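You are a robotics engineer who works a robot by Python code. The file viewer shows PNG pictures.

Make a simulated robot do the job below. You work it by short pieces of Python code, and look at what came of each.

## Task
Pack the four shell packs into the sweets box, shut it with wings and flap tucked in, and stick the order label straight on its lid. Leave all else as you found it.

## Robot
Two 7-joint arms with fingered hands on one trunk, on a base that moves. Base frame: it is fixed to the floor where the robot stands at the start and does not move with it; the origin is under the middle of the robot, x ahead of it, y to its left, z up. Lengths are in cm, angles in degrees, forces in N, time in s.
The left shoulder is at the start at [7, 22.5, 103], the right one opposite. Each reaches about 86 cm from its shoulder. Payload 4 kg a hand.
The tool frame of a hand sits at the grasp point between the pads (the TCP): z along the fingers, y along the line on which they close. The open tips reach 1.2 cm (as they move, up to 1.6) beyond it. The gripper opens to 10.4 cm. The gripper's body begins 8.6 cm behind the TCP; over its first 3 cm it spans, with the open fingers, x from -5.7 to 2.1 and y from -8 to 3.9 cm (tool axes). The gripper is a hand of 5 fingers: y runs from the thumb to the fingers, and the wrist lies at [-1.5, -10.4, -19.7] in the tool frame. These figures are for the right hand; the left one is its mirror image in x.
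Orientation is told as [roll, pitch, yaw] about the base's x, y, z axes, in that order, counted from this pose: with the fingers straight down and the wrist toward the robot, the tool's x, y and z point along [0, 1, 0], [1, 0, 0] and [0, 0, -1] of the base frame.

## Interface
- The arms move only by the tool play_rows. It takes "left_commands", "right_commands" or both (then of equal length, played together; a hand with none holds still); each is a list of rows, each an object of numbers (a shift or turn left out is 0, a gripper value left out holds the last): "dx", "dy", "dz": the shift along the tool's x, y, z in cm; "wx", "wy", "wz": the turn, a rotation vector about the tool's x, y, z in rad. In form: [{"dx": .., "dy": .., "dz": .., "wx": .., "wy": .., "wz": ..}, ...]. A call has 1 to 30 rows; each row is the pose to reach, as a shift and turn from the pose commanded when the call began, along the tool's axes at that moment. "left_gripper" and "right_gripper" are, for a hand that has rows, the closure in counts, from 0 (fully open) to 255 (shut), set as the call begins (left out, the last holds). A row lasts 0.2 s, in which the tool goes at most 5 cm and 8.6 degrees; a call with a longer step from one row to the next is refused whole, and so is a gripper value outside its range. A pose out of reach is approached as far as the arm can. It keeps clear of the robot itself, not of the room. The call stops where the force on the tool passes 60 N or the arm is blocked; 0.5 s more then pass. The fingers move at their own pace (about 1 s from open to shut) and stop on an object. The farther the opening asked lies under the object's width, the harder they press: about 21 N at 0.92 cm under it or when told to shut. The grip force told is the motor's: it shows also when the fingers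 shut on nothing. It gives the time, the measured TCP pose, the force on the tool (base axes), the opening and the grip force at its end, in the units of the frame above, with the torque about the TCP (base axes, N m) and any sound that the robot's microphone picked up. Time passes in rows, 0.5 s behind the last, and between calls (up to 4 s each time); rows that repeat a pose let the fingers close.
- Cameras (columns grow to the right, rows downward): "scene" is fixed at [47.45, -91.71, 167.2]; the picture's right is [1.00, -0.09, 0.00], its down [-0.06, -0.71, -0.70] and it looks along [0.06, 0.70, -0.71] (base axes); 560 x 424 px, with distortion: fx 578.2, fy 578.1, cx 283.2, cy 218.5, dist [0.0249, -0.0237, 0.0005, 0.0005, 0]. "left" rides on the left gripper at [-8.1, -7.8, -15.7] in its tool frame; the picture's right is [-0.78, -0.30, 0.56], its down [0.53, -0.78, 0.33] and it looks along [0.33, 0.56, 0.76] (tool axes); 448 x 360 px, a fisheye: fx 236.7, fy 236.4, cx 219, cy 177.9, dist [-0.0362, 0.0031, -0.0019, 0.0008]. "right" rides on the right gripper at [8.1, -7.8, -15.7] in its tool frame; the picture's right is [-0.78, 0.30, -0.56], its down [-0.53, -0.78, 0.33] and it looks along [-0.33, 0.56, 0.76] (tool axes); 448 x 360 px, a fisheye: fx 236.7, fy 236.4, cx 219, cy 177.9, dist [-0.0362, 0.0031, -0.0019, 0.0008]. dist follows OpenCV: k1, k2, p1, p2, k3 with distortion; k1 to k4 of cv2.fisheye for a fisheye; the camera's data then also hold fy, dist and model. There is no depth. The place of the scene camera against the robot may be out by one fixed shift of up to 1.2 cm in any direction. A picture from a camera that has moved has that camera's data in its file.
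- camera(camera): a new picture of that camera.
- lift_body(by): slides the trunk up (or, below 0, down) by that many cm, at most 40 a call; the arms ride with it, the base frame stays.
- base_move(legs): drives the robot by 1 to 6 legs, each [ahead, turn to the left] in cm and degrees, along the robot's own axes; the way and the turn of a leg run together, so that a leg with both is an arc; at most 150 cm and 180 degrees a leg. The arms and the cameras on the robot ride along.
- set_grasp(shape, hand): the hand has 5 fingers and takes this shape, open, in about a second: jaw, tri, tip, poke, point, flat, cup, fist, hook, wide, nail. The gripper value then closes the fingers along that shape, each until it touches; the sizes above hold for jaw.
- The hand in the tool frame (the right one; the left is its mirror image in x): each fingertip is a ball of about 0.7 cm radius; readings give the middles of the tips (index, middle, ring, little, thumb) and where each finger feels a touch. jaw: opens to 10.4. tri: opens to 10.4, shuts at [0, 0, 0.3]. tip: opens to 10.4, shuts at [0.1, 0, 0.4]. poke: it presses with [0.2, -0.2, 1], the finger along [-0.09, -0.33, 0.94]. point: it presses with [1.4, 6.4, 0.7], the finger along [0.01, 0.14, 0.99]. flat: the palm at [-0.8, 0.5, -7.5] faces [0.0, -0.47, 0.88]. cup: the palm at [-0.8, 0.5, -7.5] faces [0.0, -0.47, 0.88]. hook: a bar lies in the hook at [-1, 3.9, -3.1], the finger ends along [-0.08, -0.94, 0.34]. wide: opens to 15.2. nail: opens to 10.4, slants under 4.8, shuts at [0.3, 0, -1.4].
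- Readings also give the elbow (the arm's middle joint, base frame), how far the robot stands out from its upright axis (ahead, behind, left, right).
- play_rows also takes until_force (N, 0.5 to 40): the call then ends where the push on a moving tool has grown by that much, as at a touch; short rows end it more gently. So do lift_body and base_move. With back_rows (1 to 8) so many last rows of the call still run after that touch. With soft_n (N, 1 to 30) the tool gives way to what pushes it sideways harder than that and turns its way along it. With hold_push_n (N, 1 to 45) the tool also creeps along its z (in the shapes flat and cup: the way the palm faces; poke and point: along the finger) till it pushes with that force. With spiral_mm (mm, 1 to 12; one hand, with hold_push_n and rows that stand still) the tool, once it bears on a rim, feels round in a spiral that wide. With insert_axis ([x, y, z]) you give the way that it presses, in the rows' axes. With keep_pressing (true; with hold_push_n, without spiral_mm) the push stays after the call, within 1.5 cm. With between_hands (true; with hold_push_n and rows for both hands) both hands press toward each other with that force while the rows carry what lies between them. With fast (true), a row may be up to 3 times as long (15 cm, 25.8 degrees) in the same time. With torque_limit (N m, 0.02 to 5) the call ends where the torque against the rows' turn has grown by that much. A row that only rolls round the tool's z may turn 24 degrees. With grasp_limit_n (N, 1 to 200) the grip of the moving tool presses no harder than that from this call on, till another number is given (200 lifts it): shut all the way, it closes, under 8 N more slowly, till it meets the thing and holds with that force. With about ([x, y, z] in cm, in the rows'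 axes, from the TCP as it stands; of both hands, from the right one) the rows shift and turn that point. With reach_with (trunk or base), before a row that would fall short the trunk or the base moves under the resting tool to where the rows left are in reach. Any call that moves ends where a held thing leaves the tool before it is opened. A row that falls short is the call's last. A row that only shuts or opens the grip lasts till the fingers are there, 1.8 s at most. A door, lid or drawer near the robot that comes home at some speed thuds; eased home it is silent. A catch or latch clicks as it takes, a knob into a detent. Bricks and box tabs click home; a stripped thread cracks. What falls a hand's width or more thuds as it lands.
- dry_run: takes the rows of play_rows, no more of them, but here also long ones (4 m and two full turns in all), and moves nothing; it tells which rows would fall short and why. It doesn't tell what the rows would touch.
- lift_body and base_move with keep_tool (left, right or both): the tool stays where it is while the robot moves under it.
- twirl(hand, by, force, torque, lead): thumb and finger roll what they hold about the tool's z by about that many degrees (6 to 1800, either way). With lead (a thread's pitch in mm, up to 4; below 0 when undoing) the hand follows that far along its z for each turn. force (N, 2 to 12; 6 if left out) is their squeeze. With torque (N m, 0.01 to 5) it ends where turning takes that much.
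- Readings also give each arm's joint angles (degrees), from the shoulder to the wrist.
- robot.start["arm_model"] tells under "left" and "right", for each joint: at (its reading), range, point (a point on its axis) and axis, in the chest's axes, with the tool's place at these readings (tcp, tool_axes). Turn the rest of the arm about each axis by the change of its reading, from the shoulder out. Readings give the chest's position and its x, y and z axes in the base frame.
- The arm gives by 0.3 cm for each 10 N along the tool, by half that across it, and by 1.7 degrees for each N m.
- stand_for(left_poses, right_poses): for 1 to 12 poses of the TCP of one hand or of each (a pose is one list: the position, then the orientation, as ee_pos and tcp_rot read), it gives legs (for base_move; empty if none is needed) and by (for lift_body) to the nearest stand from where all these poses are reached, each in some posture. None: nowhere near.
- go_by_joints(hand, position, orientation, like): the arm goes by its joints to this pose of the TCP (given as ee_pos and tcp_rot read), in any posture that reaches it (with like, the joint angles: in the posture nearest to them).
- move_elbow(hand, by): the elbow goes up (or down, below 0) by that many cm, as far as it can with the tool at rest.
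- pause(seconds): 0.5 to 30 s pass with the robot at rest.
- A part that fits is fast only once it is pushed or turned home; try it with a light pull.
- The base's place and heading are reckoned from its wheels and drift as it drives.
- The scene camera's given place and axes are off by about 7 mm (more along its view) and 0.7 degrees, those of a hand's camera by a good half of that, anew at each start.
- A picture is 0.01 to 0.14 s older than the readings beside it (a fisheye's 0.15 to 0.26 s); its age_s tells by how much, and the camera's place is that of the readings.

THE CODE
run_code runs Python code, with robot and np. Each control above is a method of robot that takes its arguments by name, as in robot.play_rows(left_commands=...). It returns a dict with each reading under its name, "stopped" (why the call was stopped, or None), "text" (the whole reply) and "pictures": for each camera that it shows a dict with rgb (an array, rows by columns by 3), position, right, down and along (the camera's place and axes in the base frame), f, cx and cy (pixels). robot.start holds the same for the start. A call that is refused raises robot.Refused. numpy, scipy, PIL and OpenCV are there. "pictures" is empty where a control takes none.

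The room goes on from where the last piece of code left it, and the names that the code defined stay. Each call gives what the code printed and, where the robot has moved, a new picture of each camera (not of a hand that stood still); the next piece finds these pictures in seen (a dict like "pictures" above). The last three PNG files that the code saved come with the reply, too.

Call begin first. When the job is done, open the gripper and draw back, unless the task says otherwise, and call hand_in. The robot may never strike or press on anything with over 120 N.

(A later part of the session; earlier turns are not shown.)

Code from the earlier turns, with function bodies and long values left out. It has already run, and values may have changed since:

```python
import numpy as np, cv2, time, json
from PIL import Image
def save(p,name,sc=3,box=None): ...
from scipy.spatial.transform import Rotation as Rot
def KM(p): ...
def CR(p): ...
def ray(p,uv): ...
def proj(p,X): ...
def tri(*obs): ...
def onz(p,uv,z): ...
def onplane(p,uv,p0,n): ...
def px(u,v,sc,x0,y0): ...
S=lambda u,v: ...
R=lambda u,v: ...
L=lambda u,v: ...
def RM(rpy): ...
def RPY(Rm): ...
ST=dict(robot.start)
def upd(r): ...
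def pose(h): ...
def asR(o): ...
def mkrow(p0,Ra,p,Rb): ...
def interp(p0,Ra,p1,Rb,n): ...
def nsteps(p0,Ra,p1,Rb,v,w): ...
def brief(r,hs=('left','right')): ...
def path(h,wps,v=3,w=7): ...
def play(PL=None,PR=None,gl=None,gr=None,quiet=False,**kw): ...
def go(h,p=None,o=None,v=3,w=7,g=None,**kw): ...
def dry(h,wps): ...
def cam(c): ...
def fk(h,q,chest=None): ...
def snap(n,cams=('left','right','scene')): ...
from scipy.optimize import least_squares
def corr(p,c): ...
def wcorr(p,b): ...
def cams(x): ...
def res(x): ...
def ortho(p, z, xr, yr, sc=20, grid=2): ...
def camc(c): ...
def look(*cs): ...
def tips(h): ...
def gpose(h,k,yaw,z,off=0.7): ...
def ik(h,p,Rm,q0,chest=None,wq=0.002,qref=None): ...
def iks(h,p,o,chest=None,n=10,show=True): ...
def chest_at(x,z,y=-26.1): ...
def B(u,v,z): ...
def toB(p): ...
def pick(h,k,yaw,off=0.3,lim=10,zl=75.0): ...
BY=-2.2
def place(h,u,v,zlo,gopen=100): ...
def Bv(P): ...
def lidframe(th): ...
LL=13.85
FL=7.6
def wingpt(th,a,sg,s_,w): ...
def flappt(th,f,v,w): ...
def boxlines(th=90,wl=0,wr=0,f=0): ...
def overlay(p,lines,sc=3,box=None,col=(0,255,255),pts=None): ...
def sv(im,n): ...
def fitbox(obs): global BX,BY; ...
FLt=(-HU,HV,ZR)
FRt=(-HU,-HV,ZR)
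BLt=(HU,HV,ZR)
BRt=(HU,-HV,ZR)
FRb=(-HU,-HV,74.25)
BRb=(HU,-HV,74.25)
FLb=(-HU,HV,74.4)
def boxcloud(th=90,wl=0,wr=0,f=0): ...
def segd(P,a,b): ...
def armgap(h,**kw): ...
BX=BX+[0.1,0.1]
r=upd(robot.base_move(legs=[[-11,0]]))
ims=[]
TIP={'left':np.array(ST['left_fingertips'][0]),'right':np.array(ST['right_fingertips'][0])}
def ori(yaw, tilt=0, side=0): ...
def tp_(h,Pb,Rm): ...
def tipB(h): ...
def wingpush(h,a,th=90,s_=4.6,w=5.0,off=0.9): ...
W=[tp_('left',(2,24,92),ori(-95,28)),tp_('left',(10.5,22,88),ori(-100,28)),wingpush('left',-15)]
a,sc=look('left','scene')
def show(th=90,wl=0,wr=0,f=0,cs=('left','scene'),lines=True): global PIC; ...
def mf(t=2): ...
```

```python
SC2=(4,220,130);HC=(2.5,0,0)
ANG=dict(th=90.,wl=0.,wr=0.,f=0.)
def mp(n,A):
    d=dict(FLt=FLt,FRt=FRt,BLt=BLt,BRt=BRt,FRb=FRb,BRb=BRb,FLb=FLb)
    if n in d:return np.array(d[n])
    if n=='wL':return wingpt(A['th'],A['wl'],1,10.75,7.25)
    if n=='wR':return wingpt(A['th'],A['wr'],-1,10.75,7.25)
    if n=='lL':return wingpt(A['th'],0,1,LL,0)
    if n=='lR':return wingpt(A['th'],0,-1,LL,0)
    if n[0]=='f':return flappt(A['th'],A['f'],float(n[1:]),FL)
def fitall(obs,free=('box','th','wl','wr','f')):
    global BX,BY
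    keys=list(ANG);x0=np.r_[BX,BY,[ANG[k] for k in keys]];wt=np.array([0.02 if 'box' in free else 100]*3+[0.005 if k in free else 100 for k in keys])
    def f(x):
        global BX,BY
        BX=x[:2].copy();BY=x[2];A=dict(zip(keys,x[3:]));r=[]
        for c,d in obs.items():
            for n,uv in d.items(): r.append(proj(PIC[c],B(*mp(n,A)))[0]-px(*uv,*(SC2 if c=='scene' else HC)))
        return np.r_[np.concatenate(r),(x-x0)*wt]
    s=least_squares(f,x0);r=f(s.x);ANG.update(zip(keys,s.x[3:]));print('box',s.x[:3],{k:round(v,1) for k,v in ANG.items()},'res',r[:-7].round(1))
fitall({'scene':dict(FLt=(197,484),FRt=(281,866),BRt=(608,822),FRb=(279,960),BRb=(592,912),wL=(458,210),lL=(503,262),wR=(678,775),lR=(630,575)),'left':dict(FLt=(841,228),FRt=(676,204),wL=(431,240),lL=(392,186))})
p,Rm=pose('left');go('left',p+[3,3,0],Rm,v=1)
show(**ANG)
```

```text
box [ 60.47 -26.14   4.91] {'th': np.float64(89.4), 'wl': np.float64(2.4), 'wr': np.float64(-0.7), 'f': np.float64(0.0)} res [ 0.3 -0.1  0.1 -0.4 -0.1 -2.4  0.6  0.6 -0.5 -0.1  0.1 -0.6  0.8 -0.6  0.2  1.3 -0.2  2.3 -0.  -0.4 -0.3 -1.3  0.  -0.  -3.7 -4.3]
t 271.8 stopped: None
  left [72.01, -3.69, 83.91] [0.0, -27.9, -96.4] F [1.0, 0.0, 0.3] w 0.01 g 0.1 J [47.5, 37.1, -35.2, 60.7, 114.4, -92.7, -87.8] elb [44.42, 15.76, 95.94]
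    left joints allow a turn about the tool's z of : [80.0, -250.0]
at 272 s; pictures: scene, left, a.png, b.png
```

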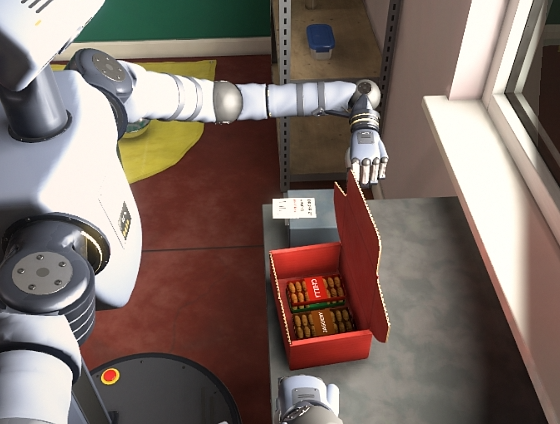

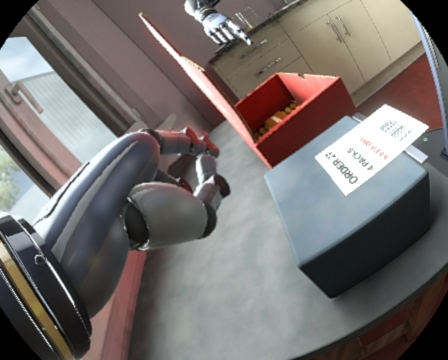

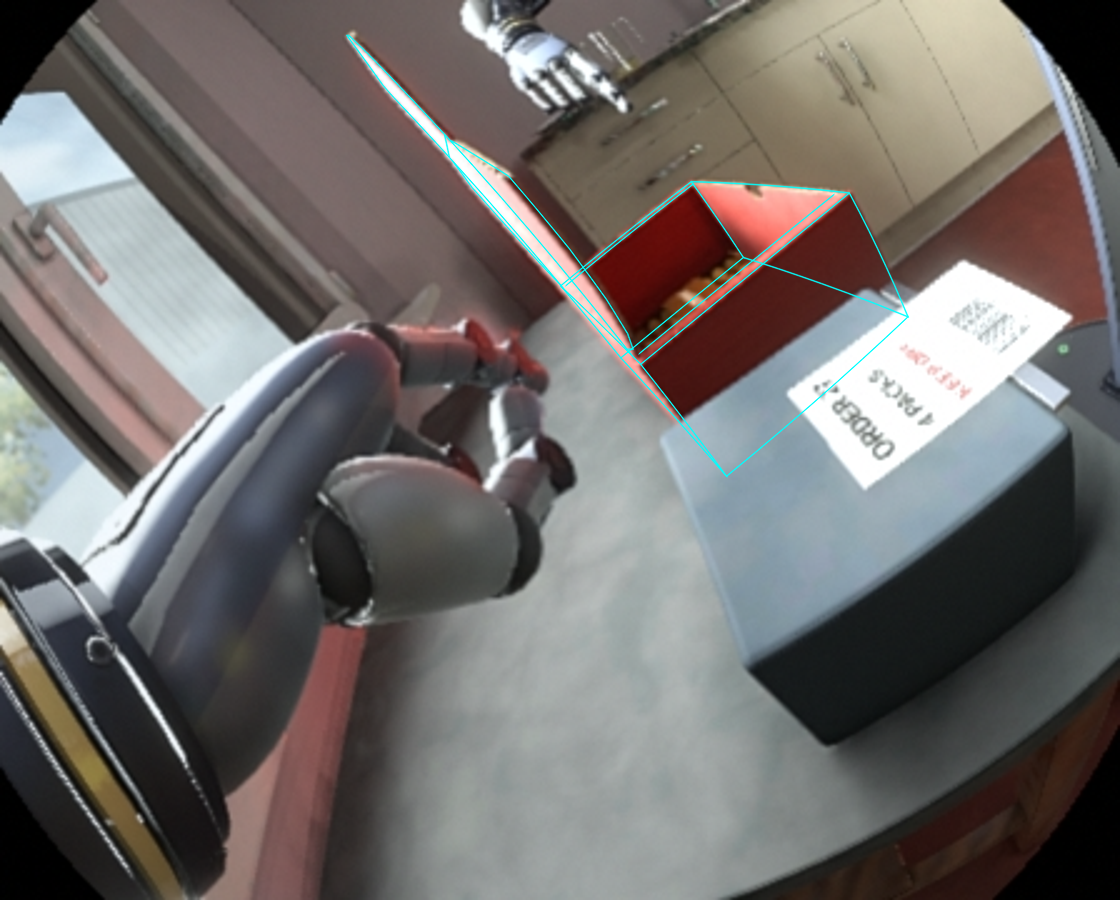

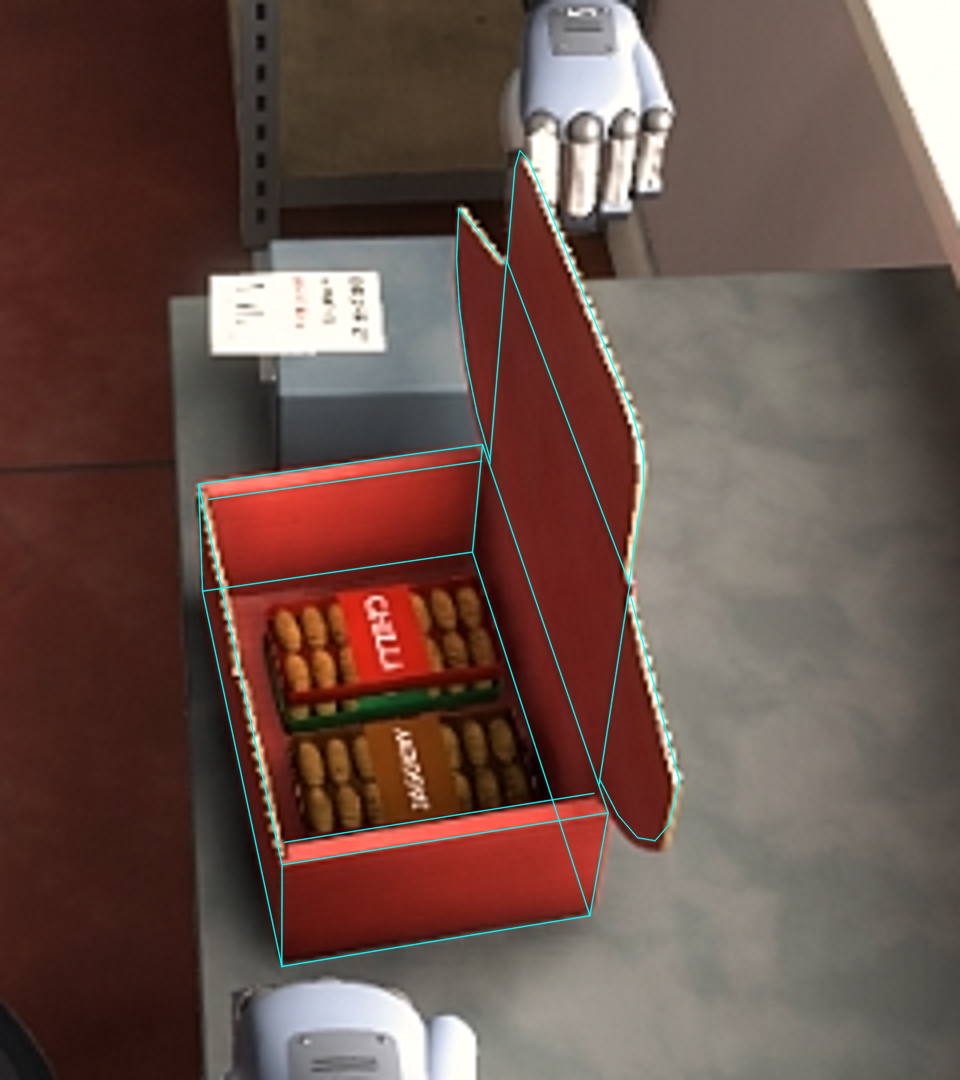

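```python
ANG.update(th=90.,wl=0.,wr=0.)
upd(robot.set_grasp(shape='jaw',hand='right'))
W=[([53,-45,90],[0,0,50]),(B(-7.05,1.5,88),ori(0)),(B(-7.05,1.5,85),ori(0))]
dry('right',W+[(B(-7.05,1.5,79.3),ori(0))])
r=play(None,path('right',W,v=2.5,w=6),gr=185);print(ST['right_fingertips'])
show(**ANG,cs=('right','scene'))
```

```text
right hand would fall short: row 2, 3, 4 (row 2: joint 4 at its end (1 is at the shoulder); short by 19.9 cm and 46.0 degrees; another posture of the arm reaches the last pose; with reach_with the robot looks for a place from which the rows are in reach)
right fingertips at the last pose, as now bent (base frame): [[59.2, -24.1, 78.9], [58.8, -25.8, 78.8], [59.3, -27.5, 79.1], [58.7, -29.1, 80.7], [47.7, -25.7, 79.0]]
t 275.3 stopped: None
  right [53.17, -44.87, 89.75] [0.0, 0.0, 50.0] F [-0.5, -0.2, -0.6] w 2.73 g 0.1 J [74.7, 80.8, -83.3, 143.8, 70.9, -51.3, 18.4] elb [32.56, -80.96, 111.47]
    right hand out of reach, approached as far as the arm can : row 7 (row 7: joint 4 at its end (1 is at the shoulder); short by 2.5 cm and 6.0 degrees)
    right joints allow a turn about the tool's z of : [0.0, -220.0]
[[0.58, 2.12, 0.33], [-1.1, 2.21, 0.46], [-2.81, 2.2, 0.05], [-4.37, 2.39, -1.21], [0.05, -1.94, 0.26]]
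at 276 s; pictures: scene, right, a.png, b.png
```

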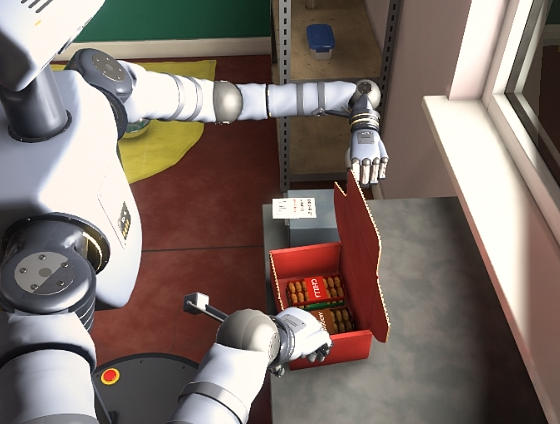

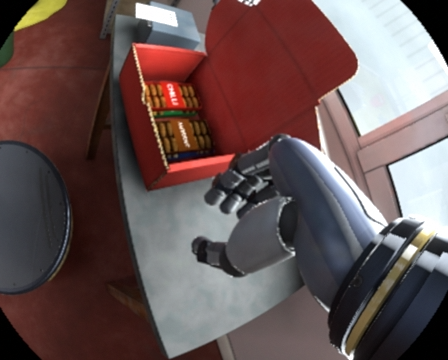

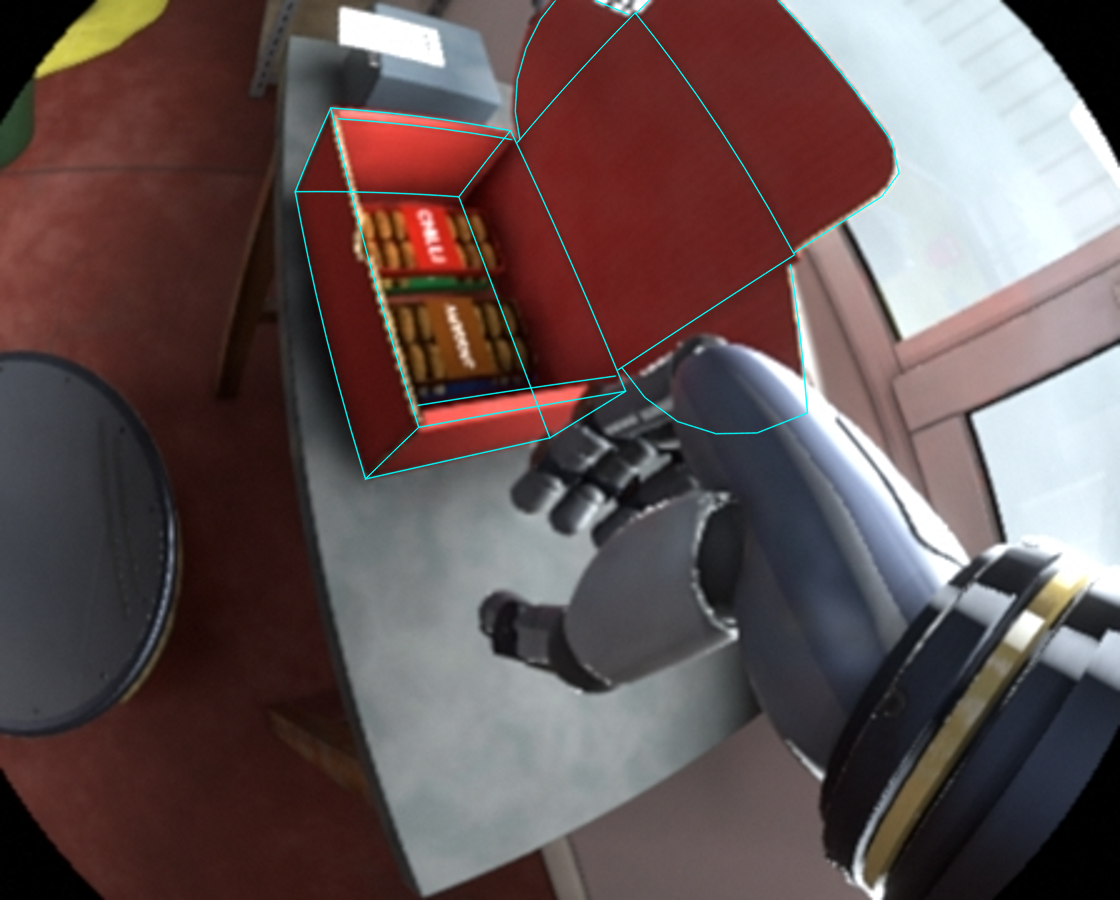

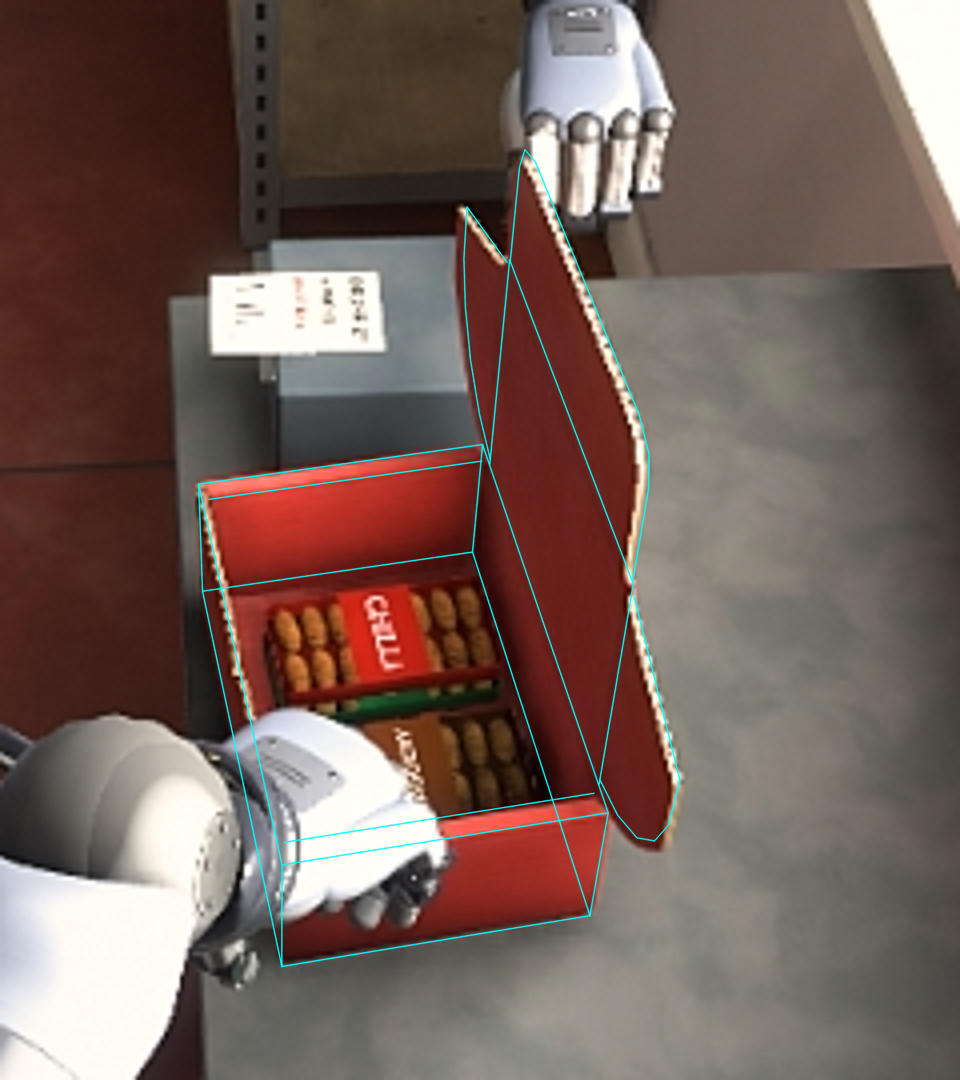

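```python
def chk(h,wps):
    p0,Ra=pose(h);wps=wps if len(wps)<=30 else wps[::int(np.ceil(len(wps)/29))]+[wps[-1]]
    r=robot.dry_run(**{h+'_commands':[mkrow(p0,Ra,q,asR(o)) for q,o in wps]});ok=r['text'].startswith('every row')
    if not ok: print(r['text'])
    return ok
def sgo(h,W,v=2.5,w=6,g=None,**kw):
    if not chk(h,W): raise Exception('not in reach')
    PP=path(h,W,v,w)
    return play(PP,None,gl=g,**kw) if h=='left' else play(None,PP,gr=g,**kw)
r=upd(robot.lift_body(by=5,keep_tool='both'));brief(r)
W=[([55,-28,87],[0,0,50]),(B(-7.05,1.5,86),ori(0)),(B(-7.05,1.5,85),ori(0))]
sgo('right',W)
show(**ANG,cs=('right','scene'))
```

```text
t 277.2 stopped: None
  left [71.96, -3.74, 84.07] [0.0, -27.9, -96.4] F [-0.2, 0.0, 0.8] w 0.01 g 0.0 J [46.3, 34.8, -37.8, 53.9, 113.9, -91.5, -95.1] elb [44.58, 14.42, 99.94]
  right [53.19, -44.98, 89.78] [0.1, 0.1, 50.0] F [0.2, 0.2, 0.2] w 2.8 g 0.1 J [69.8, 79.2, -90.0, 141.4, 59.7, -45.3, 20.7] elb [33.02, -80.61, 115.05]
t 280.7 stopped: None
  right [53.43, -25.06, 85.15] [0.2, -0.3, 4.9] F [-0.7, -0.2, -0.7] w 2.81 g 0.1 J [53.6, 19.2, -89.2, 129.5, 17.4, -107.2, 92.4] elb [50.32, -57.25, 99.11]
    right joints allow a turn about the tool's z of : [10.0, -270.0]
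at 281 s; pictures: scene, right, a.png, b.png
```

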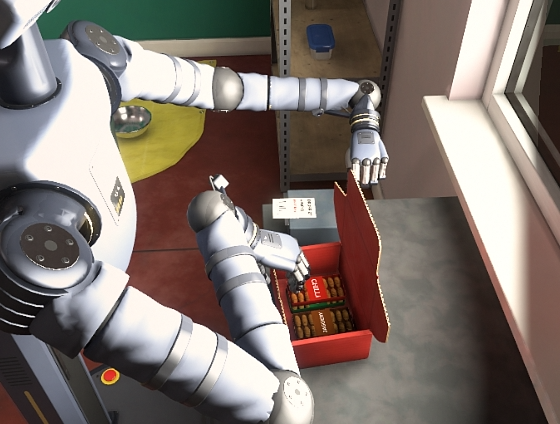

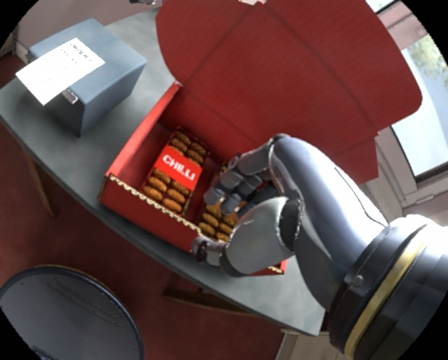

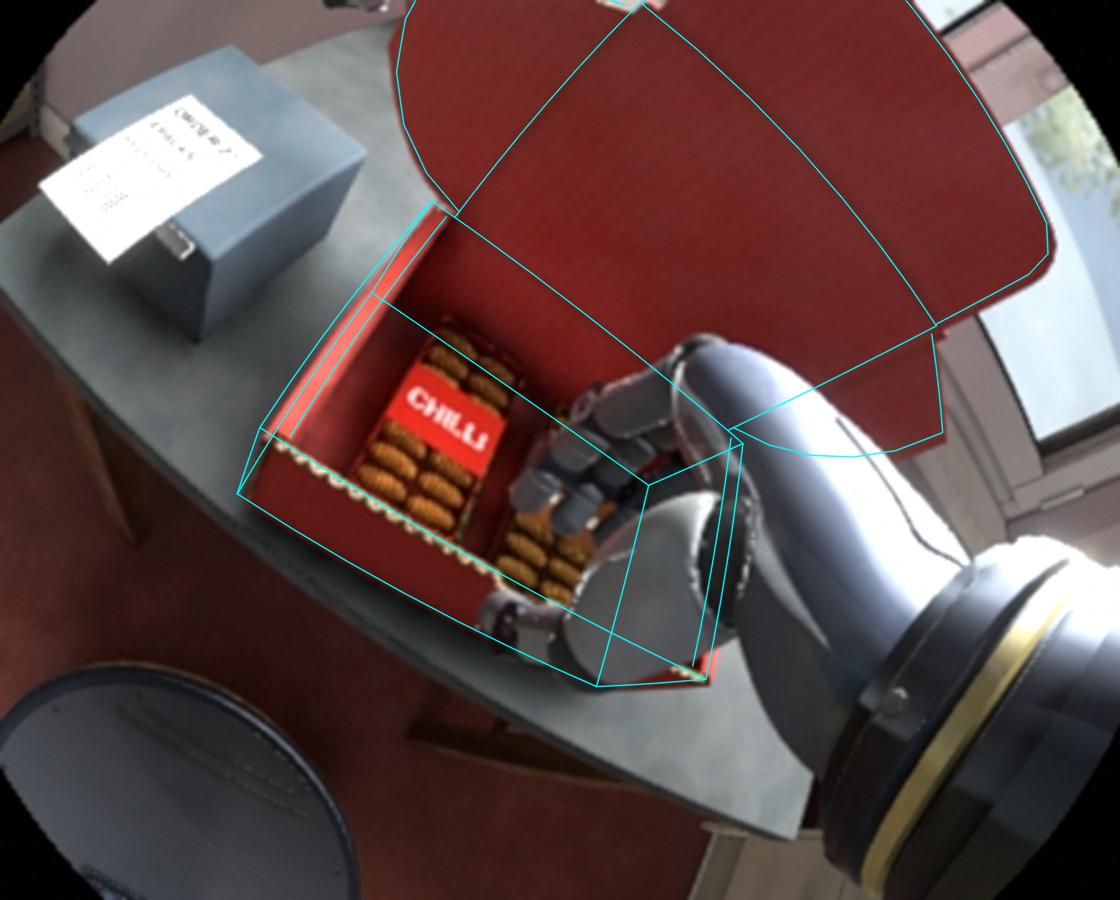

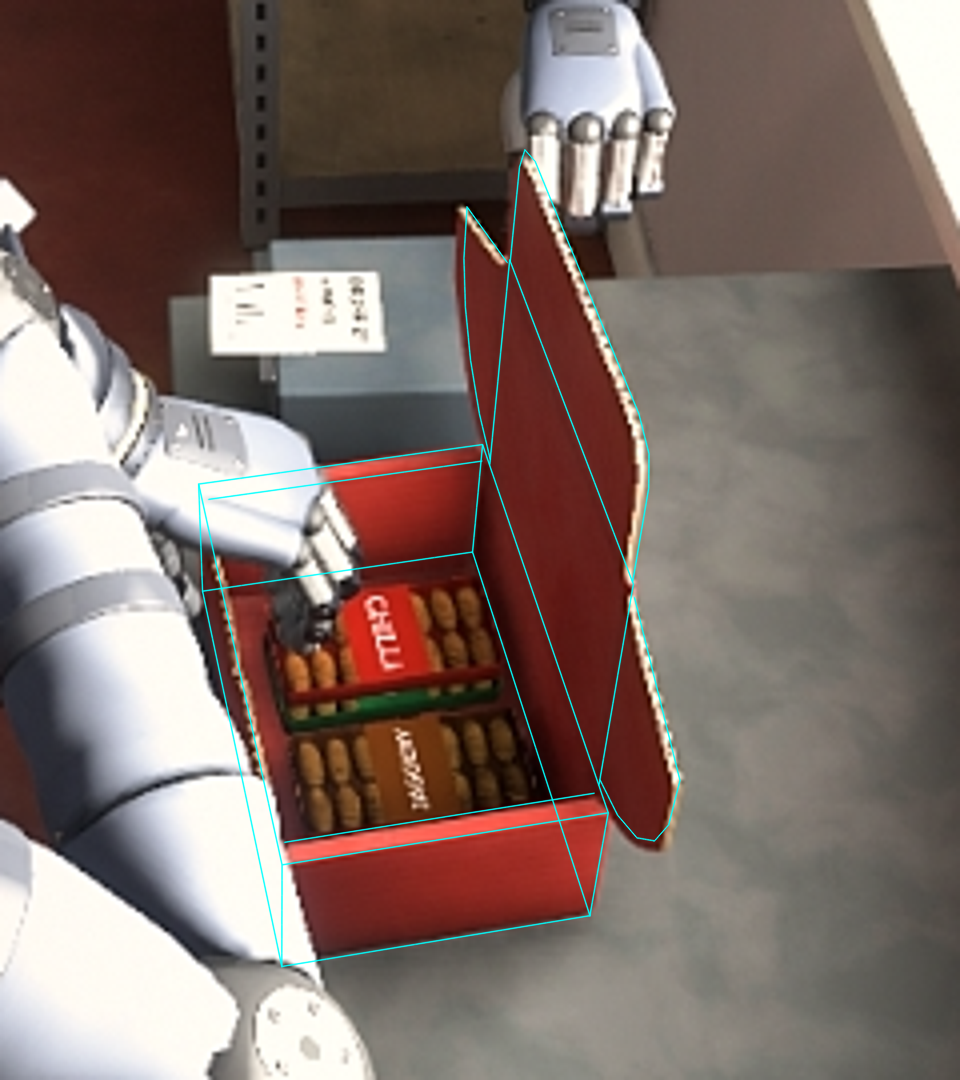

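```python
p,Rm=pose('left');go('left',p+[3,3,0],Rm,v=1.5,quiet=True)
r=sgo('right',[(B(-7.05,1.5,79.4),ori(0))],v=1,until_force=4)
play(None,[(B(-7.05,1.5,79.4),ori(0))]*5,gr=255,grasp_limit_n=18)
BX=np.array([62.3,-27.0]);BY=-1.9
sgo('right',[(B(-7.05,1.5,79.4),ori(0))],v=0.4,w=1,until_force=8)
show(**ANG,cs=('right','scene'))
```

```text
t 285.0 stopped: None
  right [53.29, -25.36, 79.3] [0.3, 0.2, 4.9] F [-0.1, 0.1, 0.0] w 2.81 g 0.0 J [49.6, 21.1, -94.5, 123.9, 11.2, -99.2, 93.6] elb [48.85, -58.6, 97.36]
    right joints allow a turn about the tool's z of : [20.0, -90.0]
t 286.5 stopped: None
  right [53.27, -25.23, 79.56] [-0.2, 0.4, 5.1] F [-0.7, 0.8, 0.3] w 0.04 g 18.2 J [49.8, 20.4, -94.4, 123.6, 11.6, -99.9, 93.3] elb [48.64, -57.96, 97.46]
    left_mean force : [0.13, 0.14, -0.17]
    right_mean force : [0.24, 0.06, 0.27]
    right_touch : [[0.59, 0.18, 0.42], [-1.05, -0.03, 0.18], [-2.81, 0.02, 0.1], [-4.27, 0.03, -1.23], [0.11, -0.26, 0.28]]
    right joints allow a turn about the tool's z of : [20.0, -90.0]
t 288.4 stopped: None
  right [55.24, -25.27, 79.47] [-0.3, -0.3, -1.9] F [-1.4, -0.8, 2.5] w 0.04 g 18.2 J [48.8, 18.8, -91.8, 120.0, 11.3, -102.8, 96.1] elb [48.58, -57.16, 97.09]
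    right_touch : [[0.63, 0.21, 0.4], [-1.01, 0.11, 0.25], [-2.69, -0.05, -0.01], [-4.28, -0.11, -1.16], [0.06, -0.09, 0.26]]
    right joints allow a turn about the tool's z of : [20.0, -90.0]
at 289 s; pictures: scene, right, left, a.png, b.png
```

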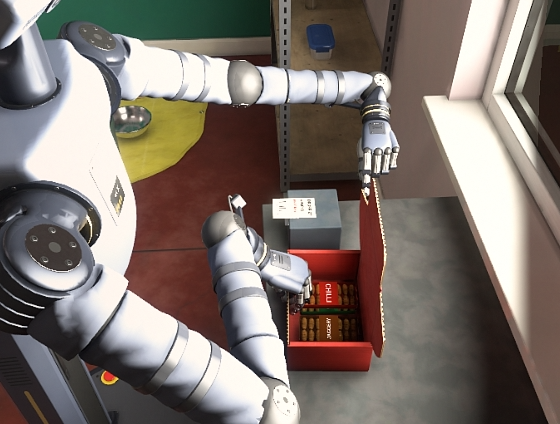

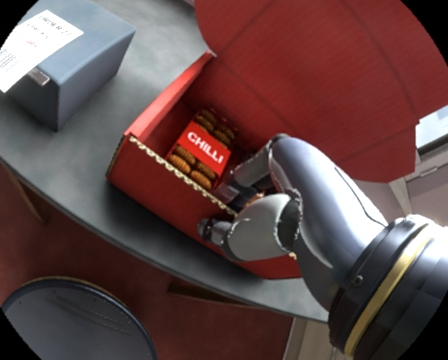

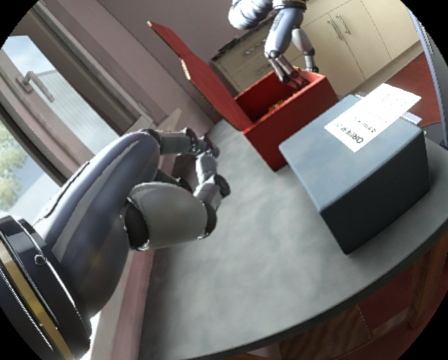

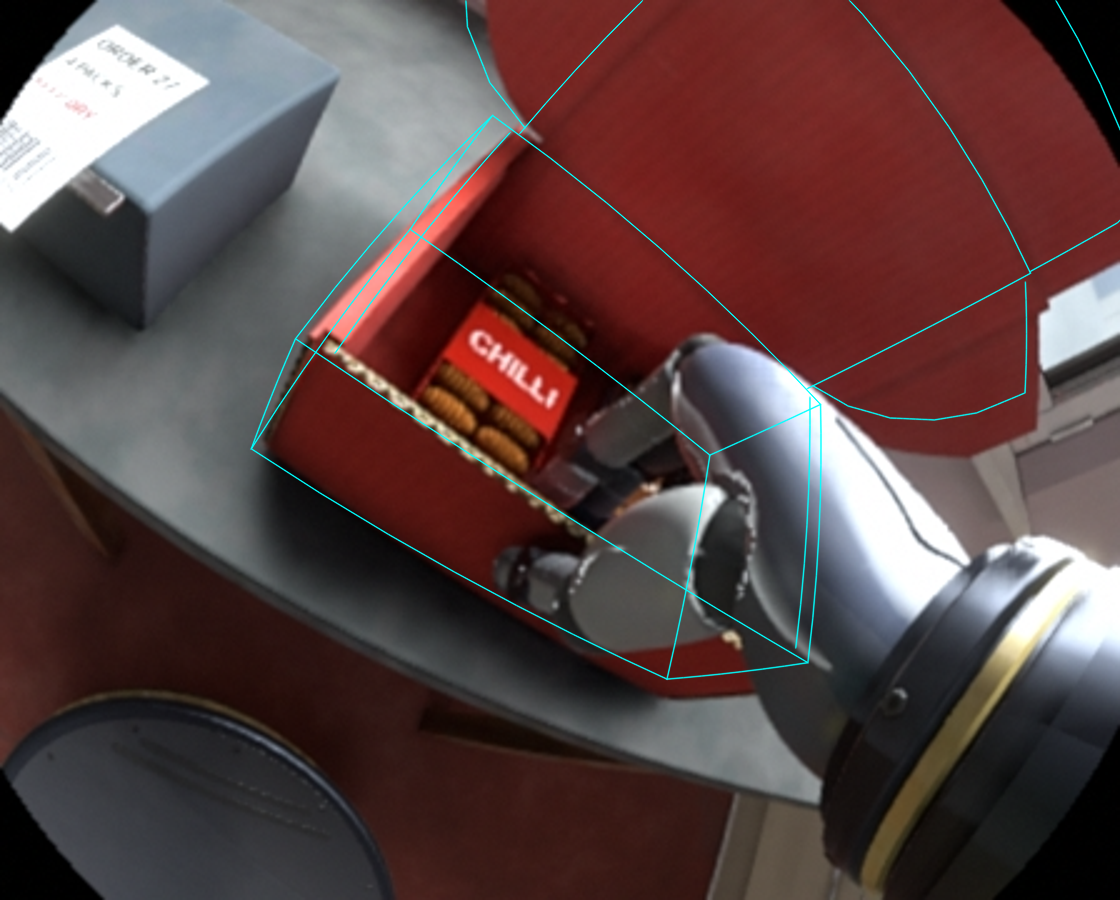

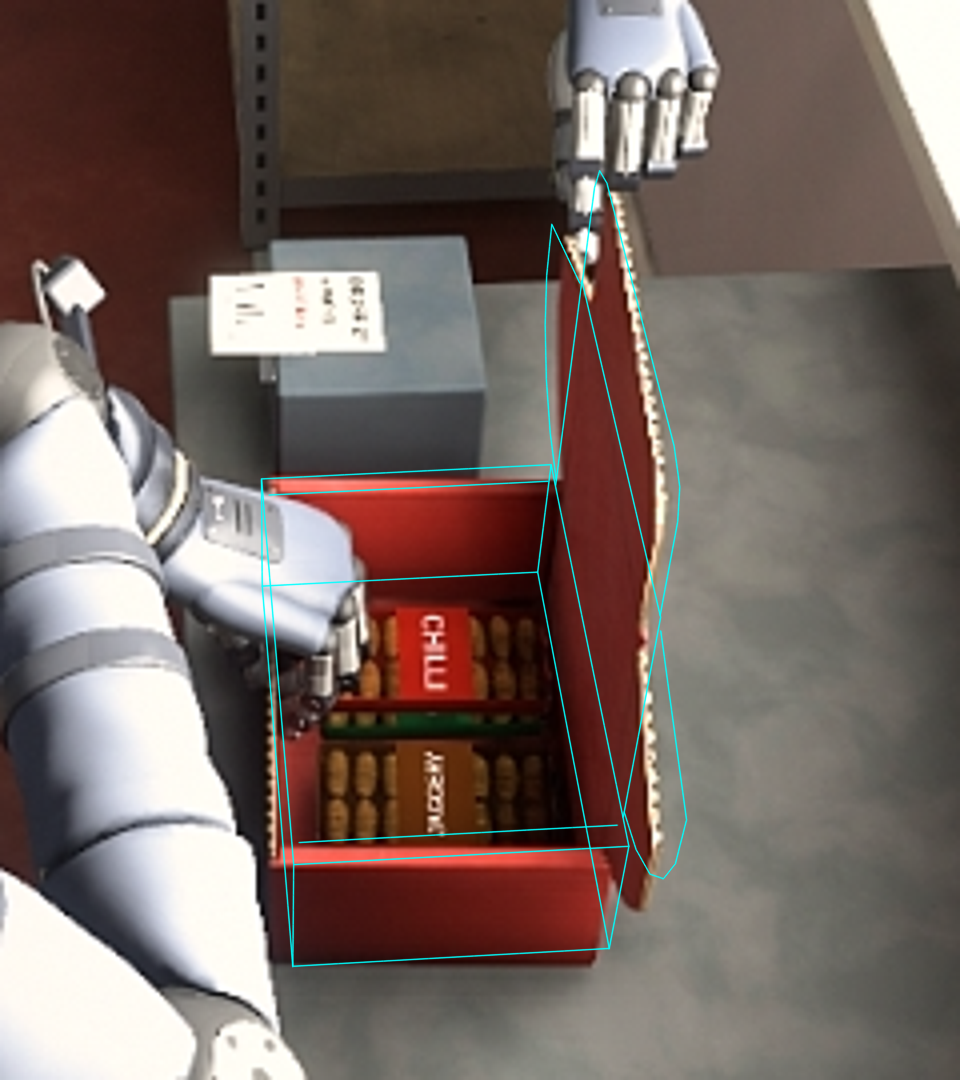

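```python
fitall({'scene':dict(FLt=(272,479),FRt=(272,868),BRt=(607,868),FRb=(272,962),BRb=(593,964),wL=(571,236),lL=(589,298),wR=(657,850),lR=(641,640)),'right':dict(FLt=(312,335),FLb=(266,446))},free=('box',))
r=play(None,[pose('right')]*8,hold_push_n=8,keep_pressing=True)
W=[wingpush('left',-12)];sgo('left',W,v=1)
mf()
play([wingpush('left',a) for a in np.arange(-10,30.1,2.5)],until_force=5);mf();print(tipB('left'))
show(90,30,cs=('right','left','scene'))
```

```text
box [ 61.95 -27.7   -5.26] {'th': np.float64(90.0), 'wl': np.float64(-0.0), 'wr': np.float64(-0.0), 'f': np.float64(0.0)} res [-0.9  0.9 -0.2  0.7  0.8  0.4 -0.1  1.7 -0.3  0.9 -0.6  0.9  0.4 -0.1 -0.1 -0.9  0.4  0.2 -0.3  0.3 -1.  -1.8]
t 290.6 stopped: None
  right [55.27, -25.25, 79.42] [-0.1, -0.5, -1.9] F [-1.4, -1.4, 8.0] w 0.04 g 18.3 J [48.6, 18.8, -91.8, 119.9, 11.0, -102.5, 96.0] elb [48.79, -57.32, 97.06]
    left_mean force : [-0.09, 0.14, -0.05]
    right_mean force : [-0.96, -0.63, 7.32]
    right_still pressing with : 8
    right_touch : [[0.57, 0.23, 0.42], [-0.99, 0.09, 0.29], [-2.71, -0.01, 0.0], [-4.22, -0.14, -1.34], [0.04, -0.16, 0.32]]
    right joints allow a turn about the tool's z of : [20.0, -90.0]
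t 292.9 stopped: None
  left [75.16, -9.32, 84.01] [0.4, -28.2, -105.4] F [-0.7, -0.5, 0.9] w 0.01 g 0.1 J [57.6, 20.6, -41.0, 32.1, 107.7, -99.2, -104.5] elb [51.01, 7.27, 102.59]
    right_still pressing with : 8
    right_touch : [[0.6, 0.23, 0.44], [-1.07, 0.11, 0.21], [-2.66, -0.03, 0.01], [-4.23, -0.08, -1.18], [0.14, -0.22, 0.27]]
    left joints allow a turn about the tool's z of : [10.0, -250.0]
meanF L [0.03, -0.09, -0.08] R [-0.76, 0.16, 8.64] touch None [[0.6, 0.15, 0.47], [-1.02, -0.04, 0.29], [-2.69, -0.01, 0.0], [-4.26, -0.1, -1.2], [0.13, -0.19, 0.37]]
t 298.8 stopped: None
  left [71.19, -8.64, 84.04] [-0.5, -28.1, -100.6] F [3.0, 0.6, -0.5] w 0.01 g 0.1 J [46.3, 31.1, -39.4, 56.7, 112.4, -91.0, -92.8] elb [45.61, 12.47, 99.19]
    left_touch : [[-1.88, 6.77, 0.6], None, None, None, None]
    right_still pressing with : 8
    right_touch : [[0.69, 0.04, 0.44], [-1.0, -0.02, 0.29], [-2.7, -0.09, 0.03], [-4.17, -0.17, -1.25], [0.1, -0.16, 0.36]]
    left joints allow a turn about the tool's z of : [80.0, -250.0]
meanF L [2.17, 1.22, -0.34] R [-2.29, -1.1, 7.61] touch [[-1.78, 6.78, 0.51], None, None, None, None] [[0.62, 0.11, 0.42], [-1.12, 0.05, 0.31], [-2.65, -0.06, 0.04], [-4.12, -0.17, -1.24], [0.13, -0.14, 0.27]]
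[ 5.5  14.42 86.95]
at 301 s; pictures: scene, left, a.png, b.png, c.png
```

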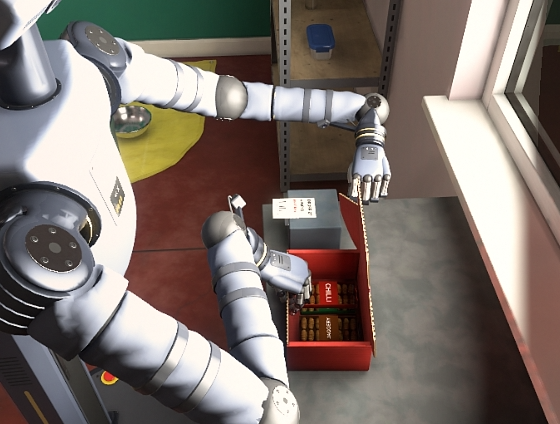

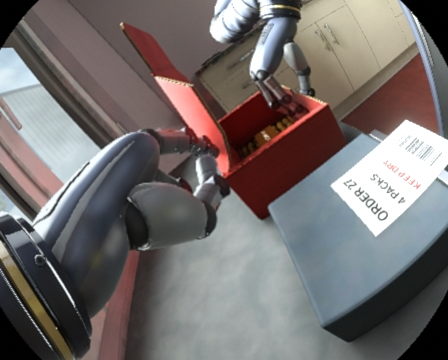

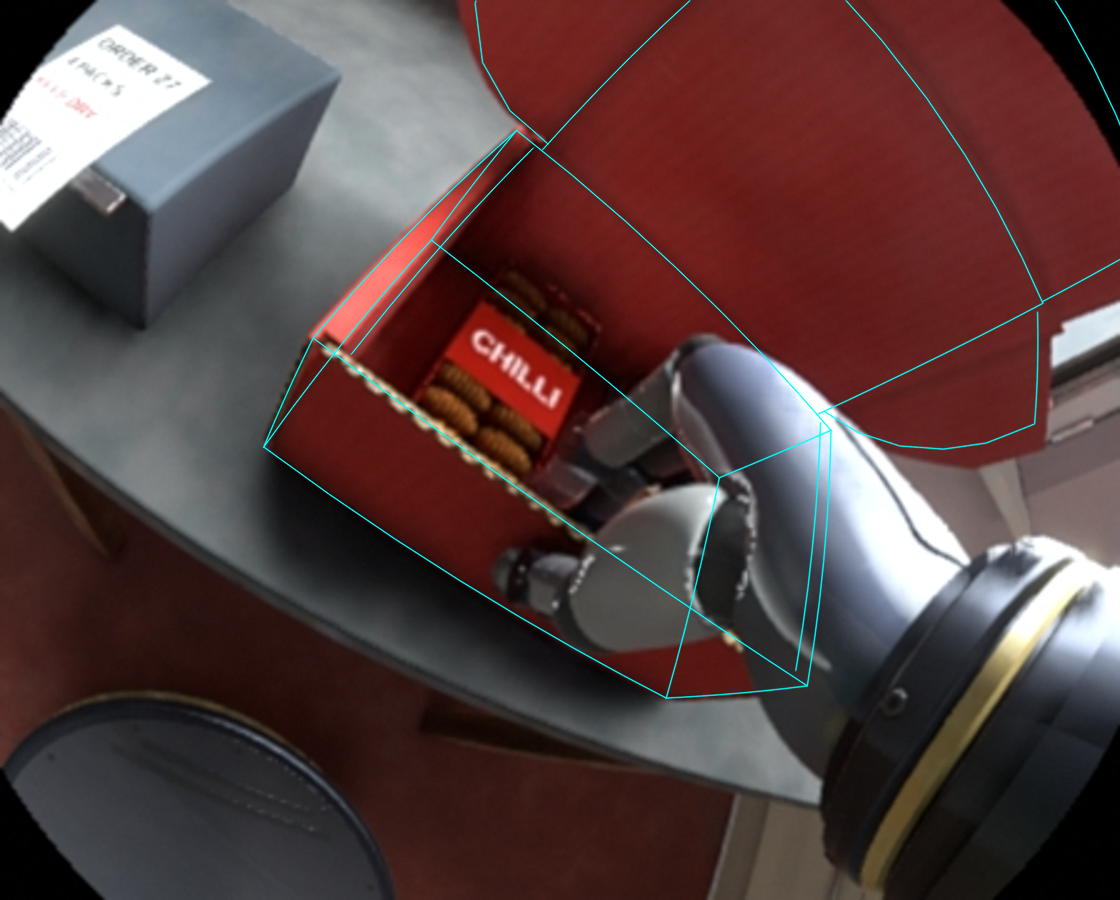

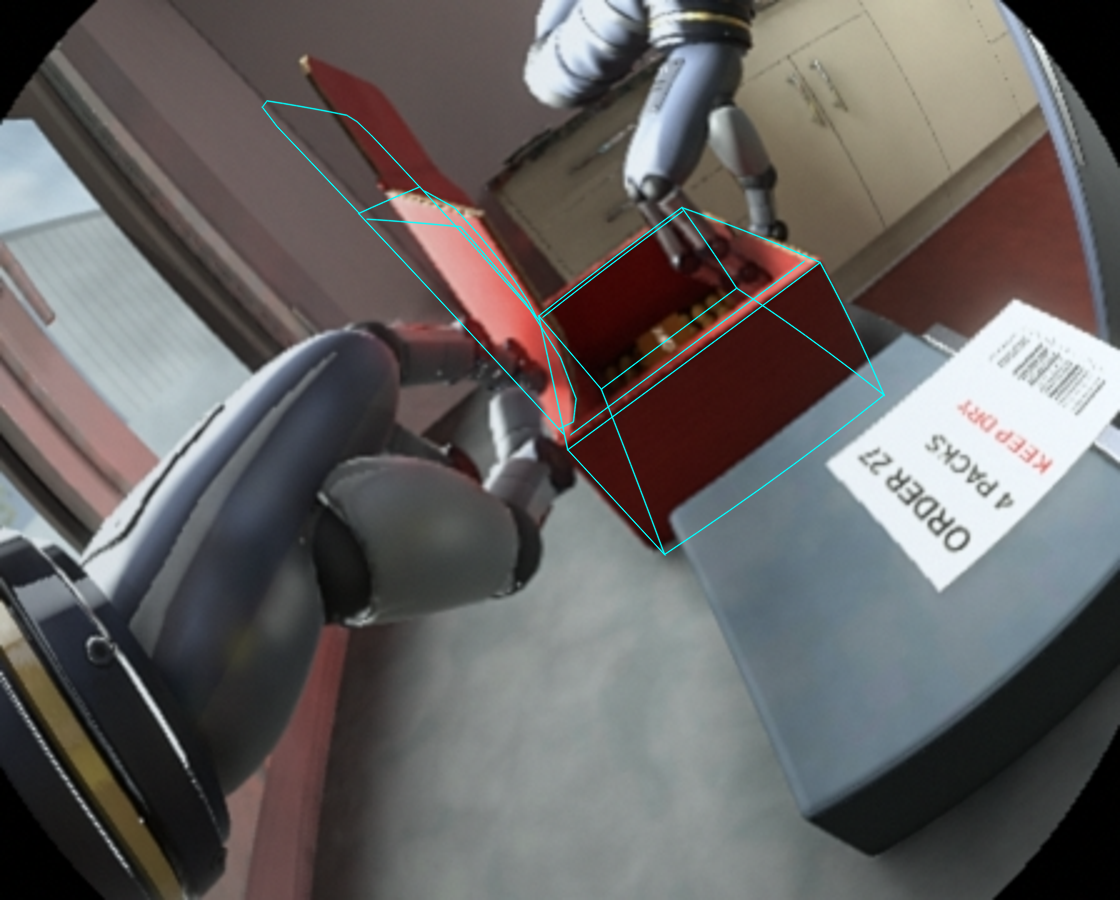

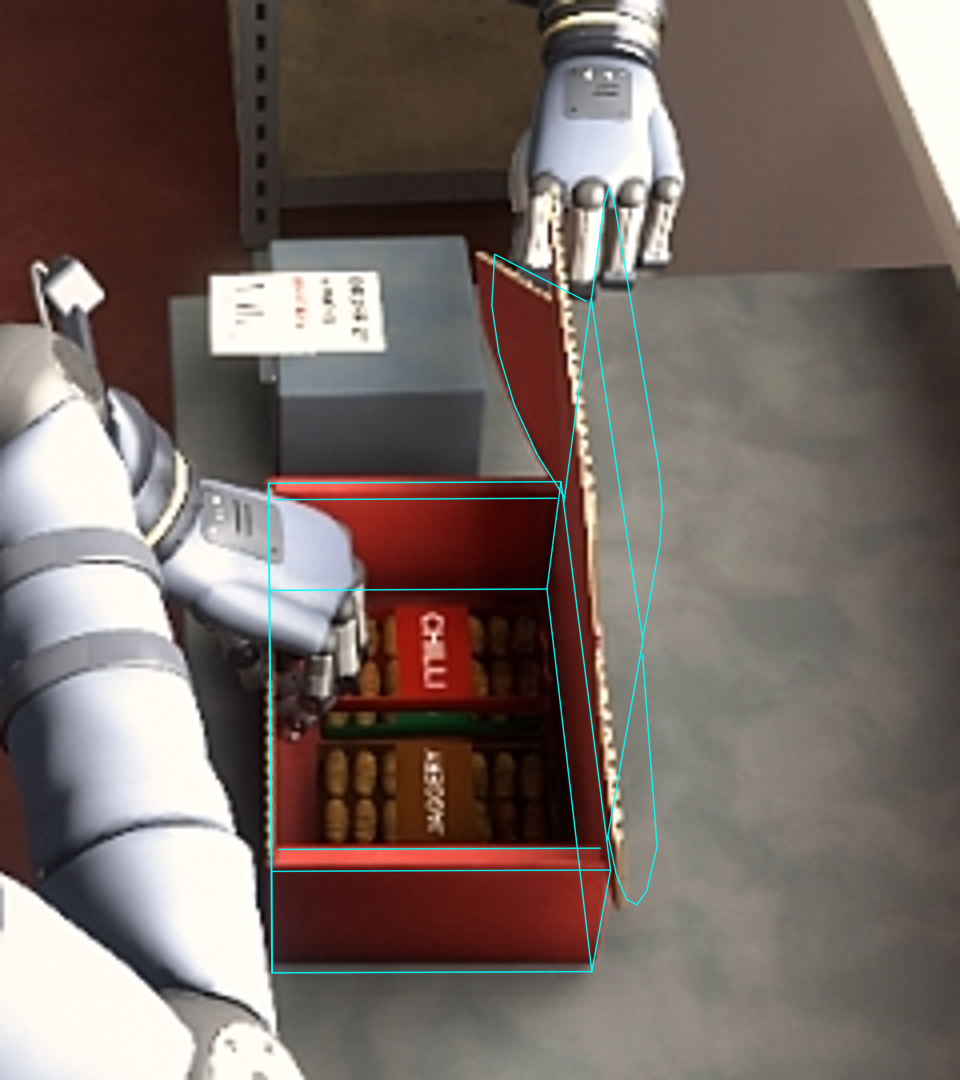

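```python
fitall({'scene':dict(wL=(478,254),lL=(553,298),wR=(617,850),lR=(597,635)),'left':dict(wL=(483,212),lL=(381,187))},free=('th','wl'))
def arc(h,a0,a1,da=2.5,**kw):
    return [wingpush(h,a,s_=np.interp(a,[30,90,130],[4.6,5.6,6.5]),**kw) for a in np.linspace(a0,a1,int(abs(a1-a0)/da)+1)[1:]]
play(arc('left',30,60),until_force=5);mf()
play(arc('left',60,90),until_force=5);mf();print(tipB('left'))
show(90,90,cs=('left','scene'))
```

```text
box [ 61.95 -27.7   -5.26] {'th': np.float64(83.7), 'wl': np.float64(26.5), 'wr': np.float64(0.0), 'f': np.float64(0.0)} res [-0.3  0.8  0.8  0.3  1.9 -0.6  1.4  1.8  2.2  3.6  1.9  1.1]
t 304.1 stopped: None
  left [68.55, -9.74, 84.56] [-0.1, -27.7, -97.9] F [2.0, 1.7, -0.2] w 0.01 g 0.1 J [39.4, 35.9, -37.2, 71.4, 112.4, -84.0, -85.8] elb [42.18, 15.06, 97.93]
    left_touch : [[-1.92, 6.91, 0.53], None, None, None, None]
    right_still pressing with : 8
    right_touch : [[0.75, 0.07, 0.42], [-1.16, 0.03, 0.29], [-2.63, -0.02, 0.02], [-4.18, -0.17, -1.32], [0.12, -0.14, 0.32]]
    left joints allow a turn about the tool's z of : [100.0, -230.0]
meanF L [1.38, 1.14, -0.34] R [-1.26, -0.26, 7.1] touch [[-1.85, 6.86, 0.51], None, None, None, None] [[0.66, 0.08, 0.29], [-1.13, -0.04, 0.26], [-2.53, -0.1, -0.06], [-4.2, -0.18, -1.27], [0.06, -0.18, 0.24]]
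t 309.0 stopped: None
  left [65.9, -11.82, 84.98] [0.1, -28.3, -86.0] F [0.5, 0.7, 0.9] w 0.01 g 0.1 J [28.4, 41.6, -33.4, 89.5, 110.0, -67.5, -74.4] elb [37.11, 17.67, 96.5]
    left_touch : [[-1.71, 7.05, 0.46], None, None, None, None]
    right_still pressing with : 8
    right_touch : [[0.74, 0.16, 0.37], [-1.13, 0.01, 0.35], [-2.54, -0.08, -0.01], [-4.16, -0.2, -1.26], [0.05, -0.19, 0.32]]
    left joints allow a turn about the tool's z of : [120.0, -210.0]
meanF L [0.2, 1.08, 0.29] R [-0.84, -0.04, 8.41] touch [[-1.86, 6.78, 0.54], None, None, None, None] [[0.69, 0.22, 0.37], [-1.1, -0.01, 0.4], [-2.63, -0.17, -0.04], [-4.24, -0.22, -1.33], [0.13, -0.19, 0.33]]
[ 1.96 10.52 88.  ]
at 312 s; pictures: scene, left, a.png, b.png
```

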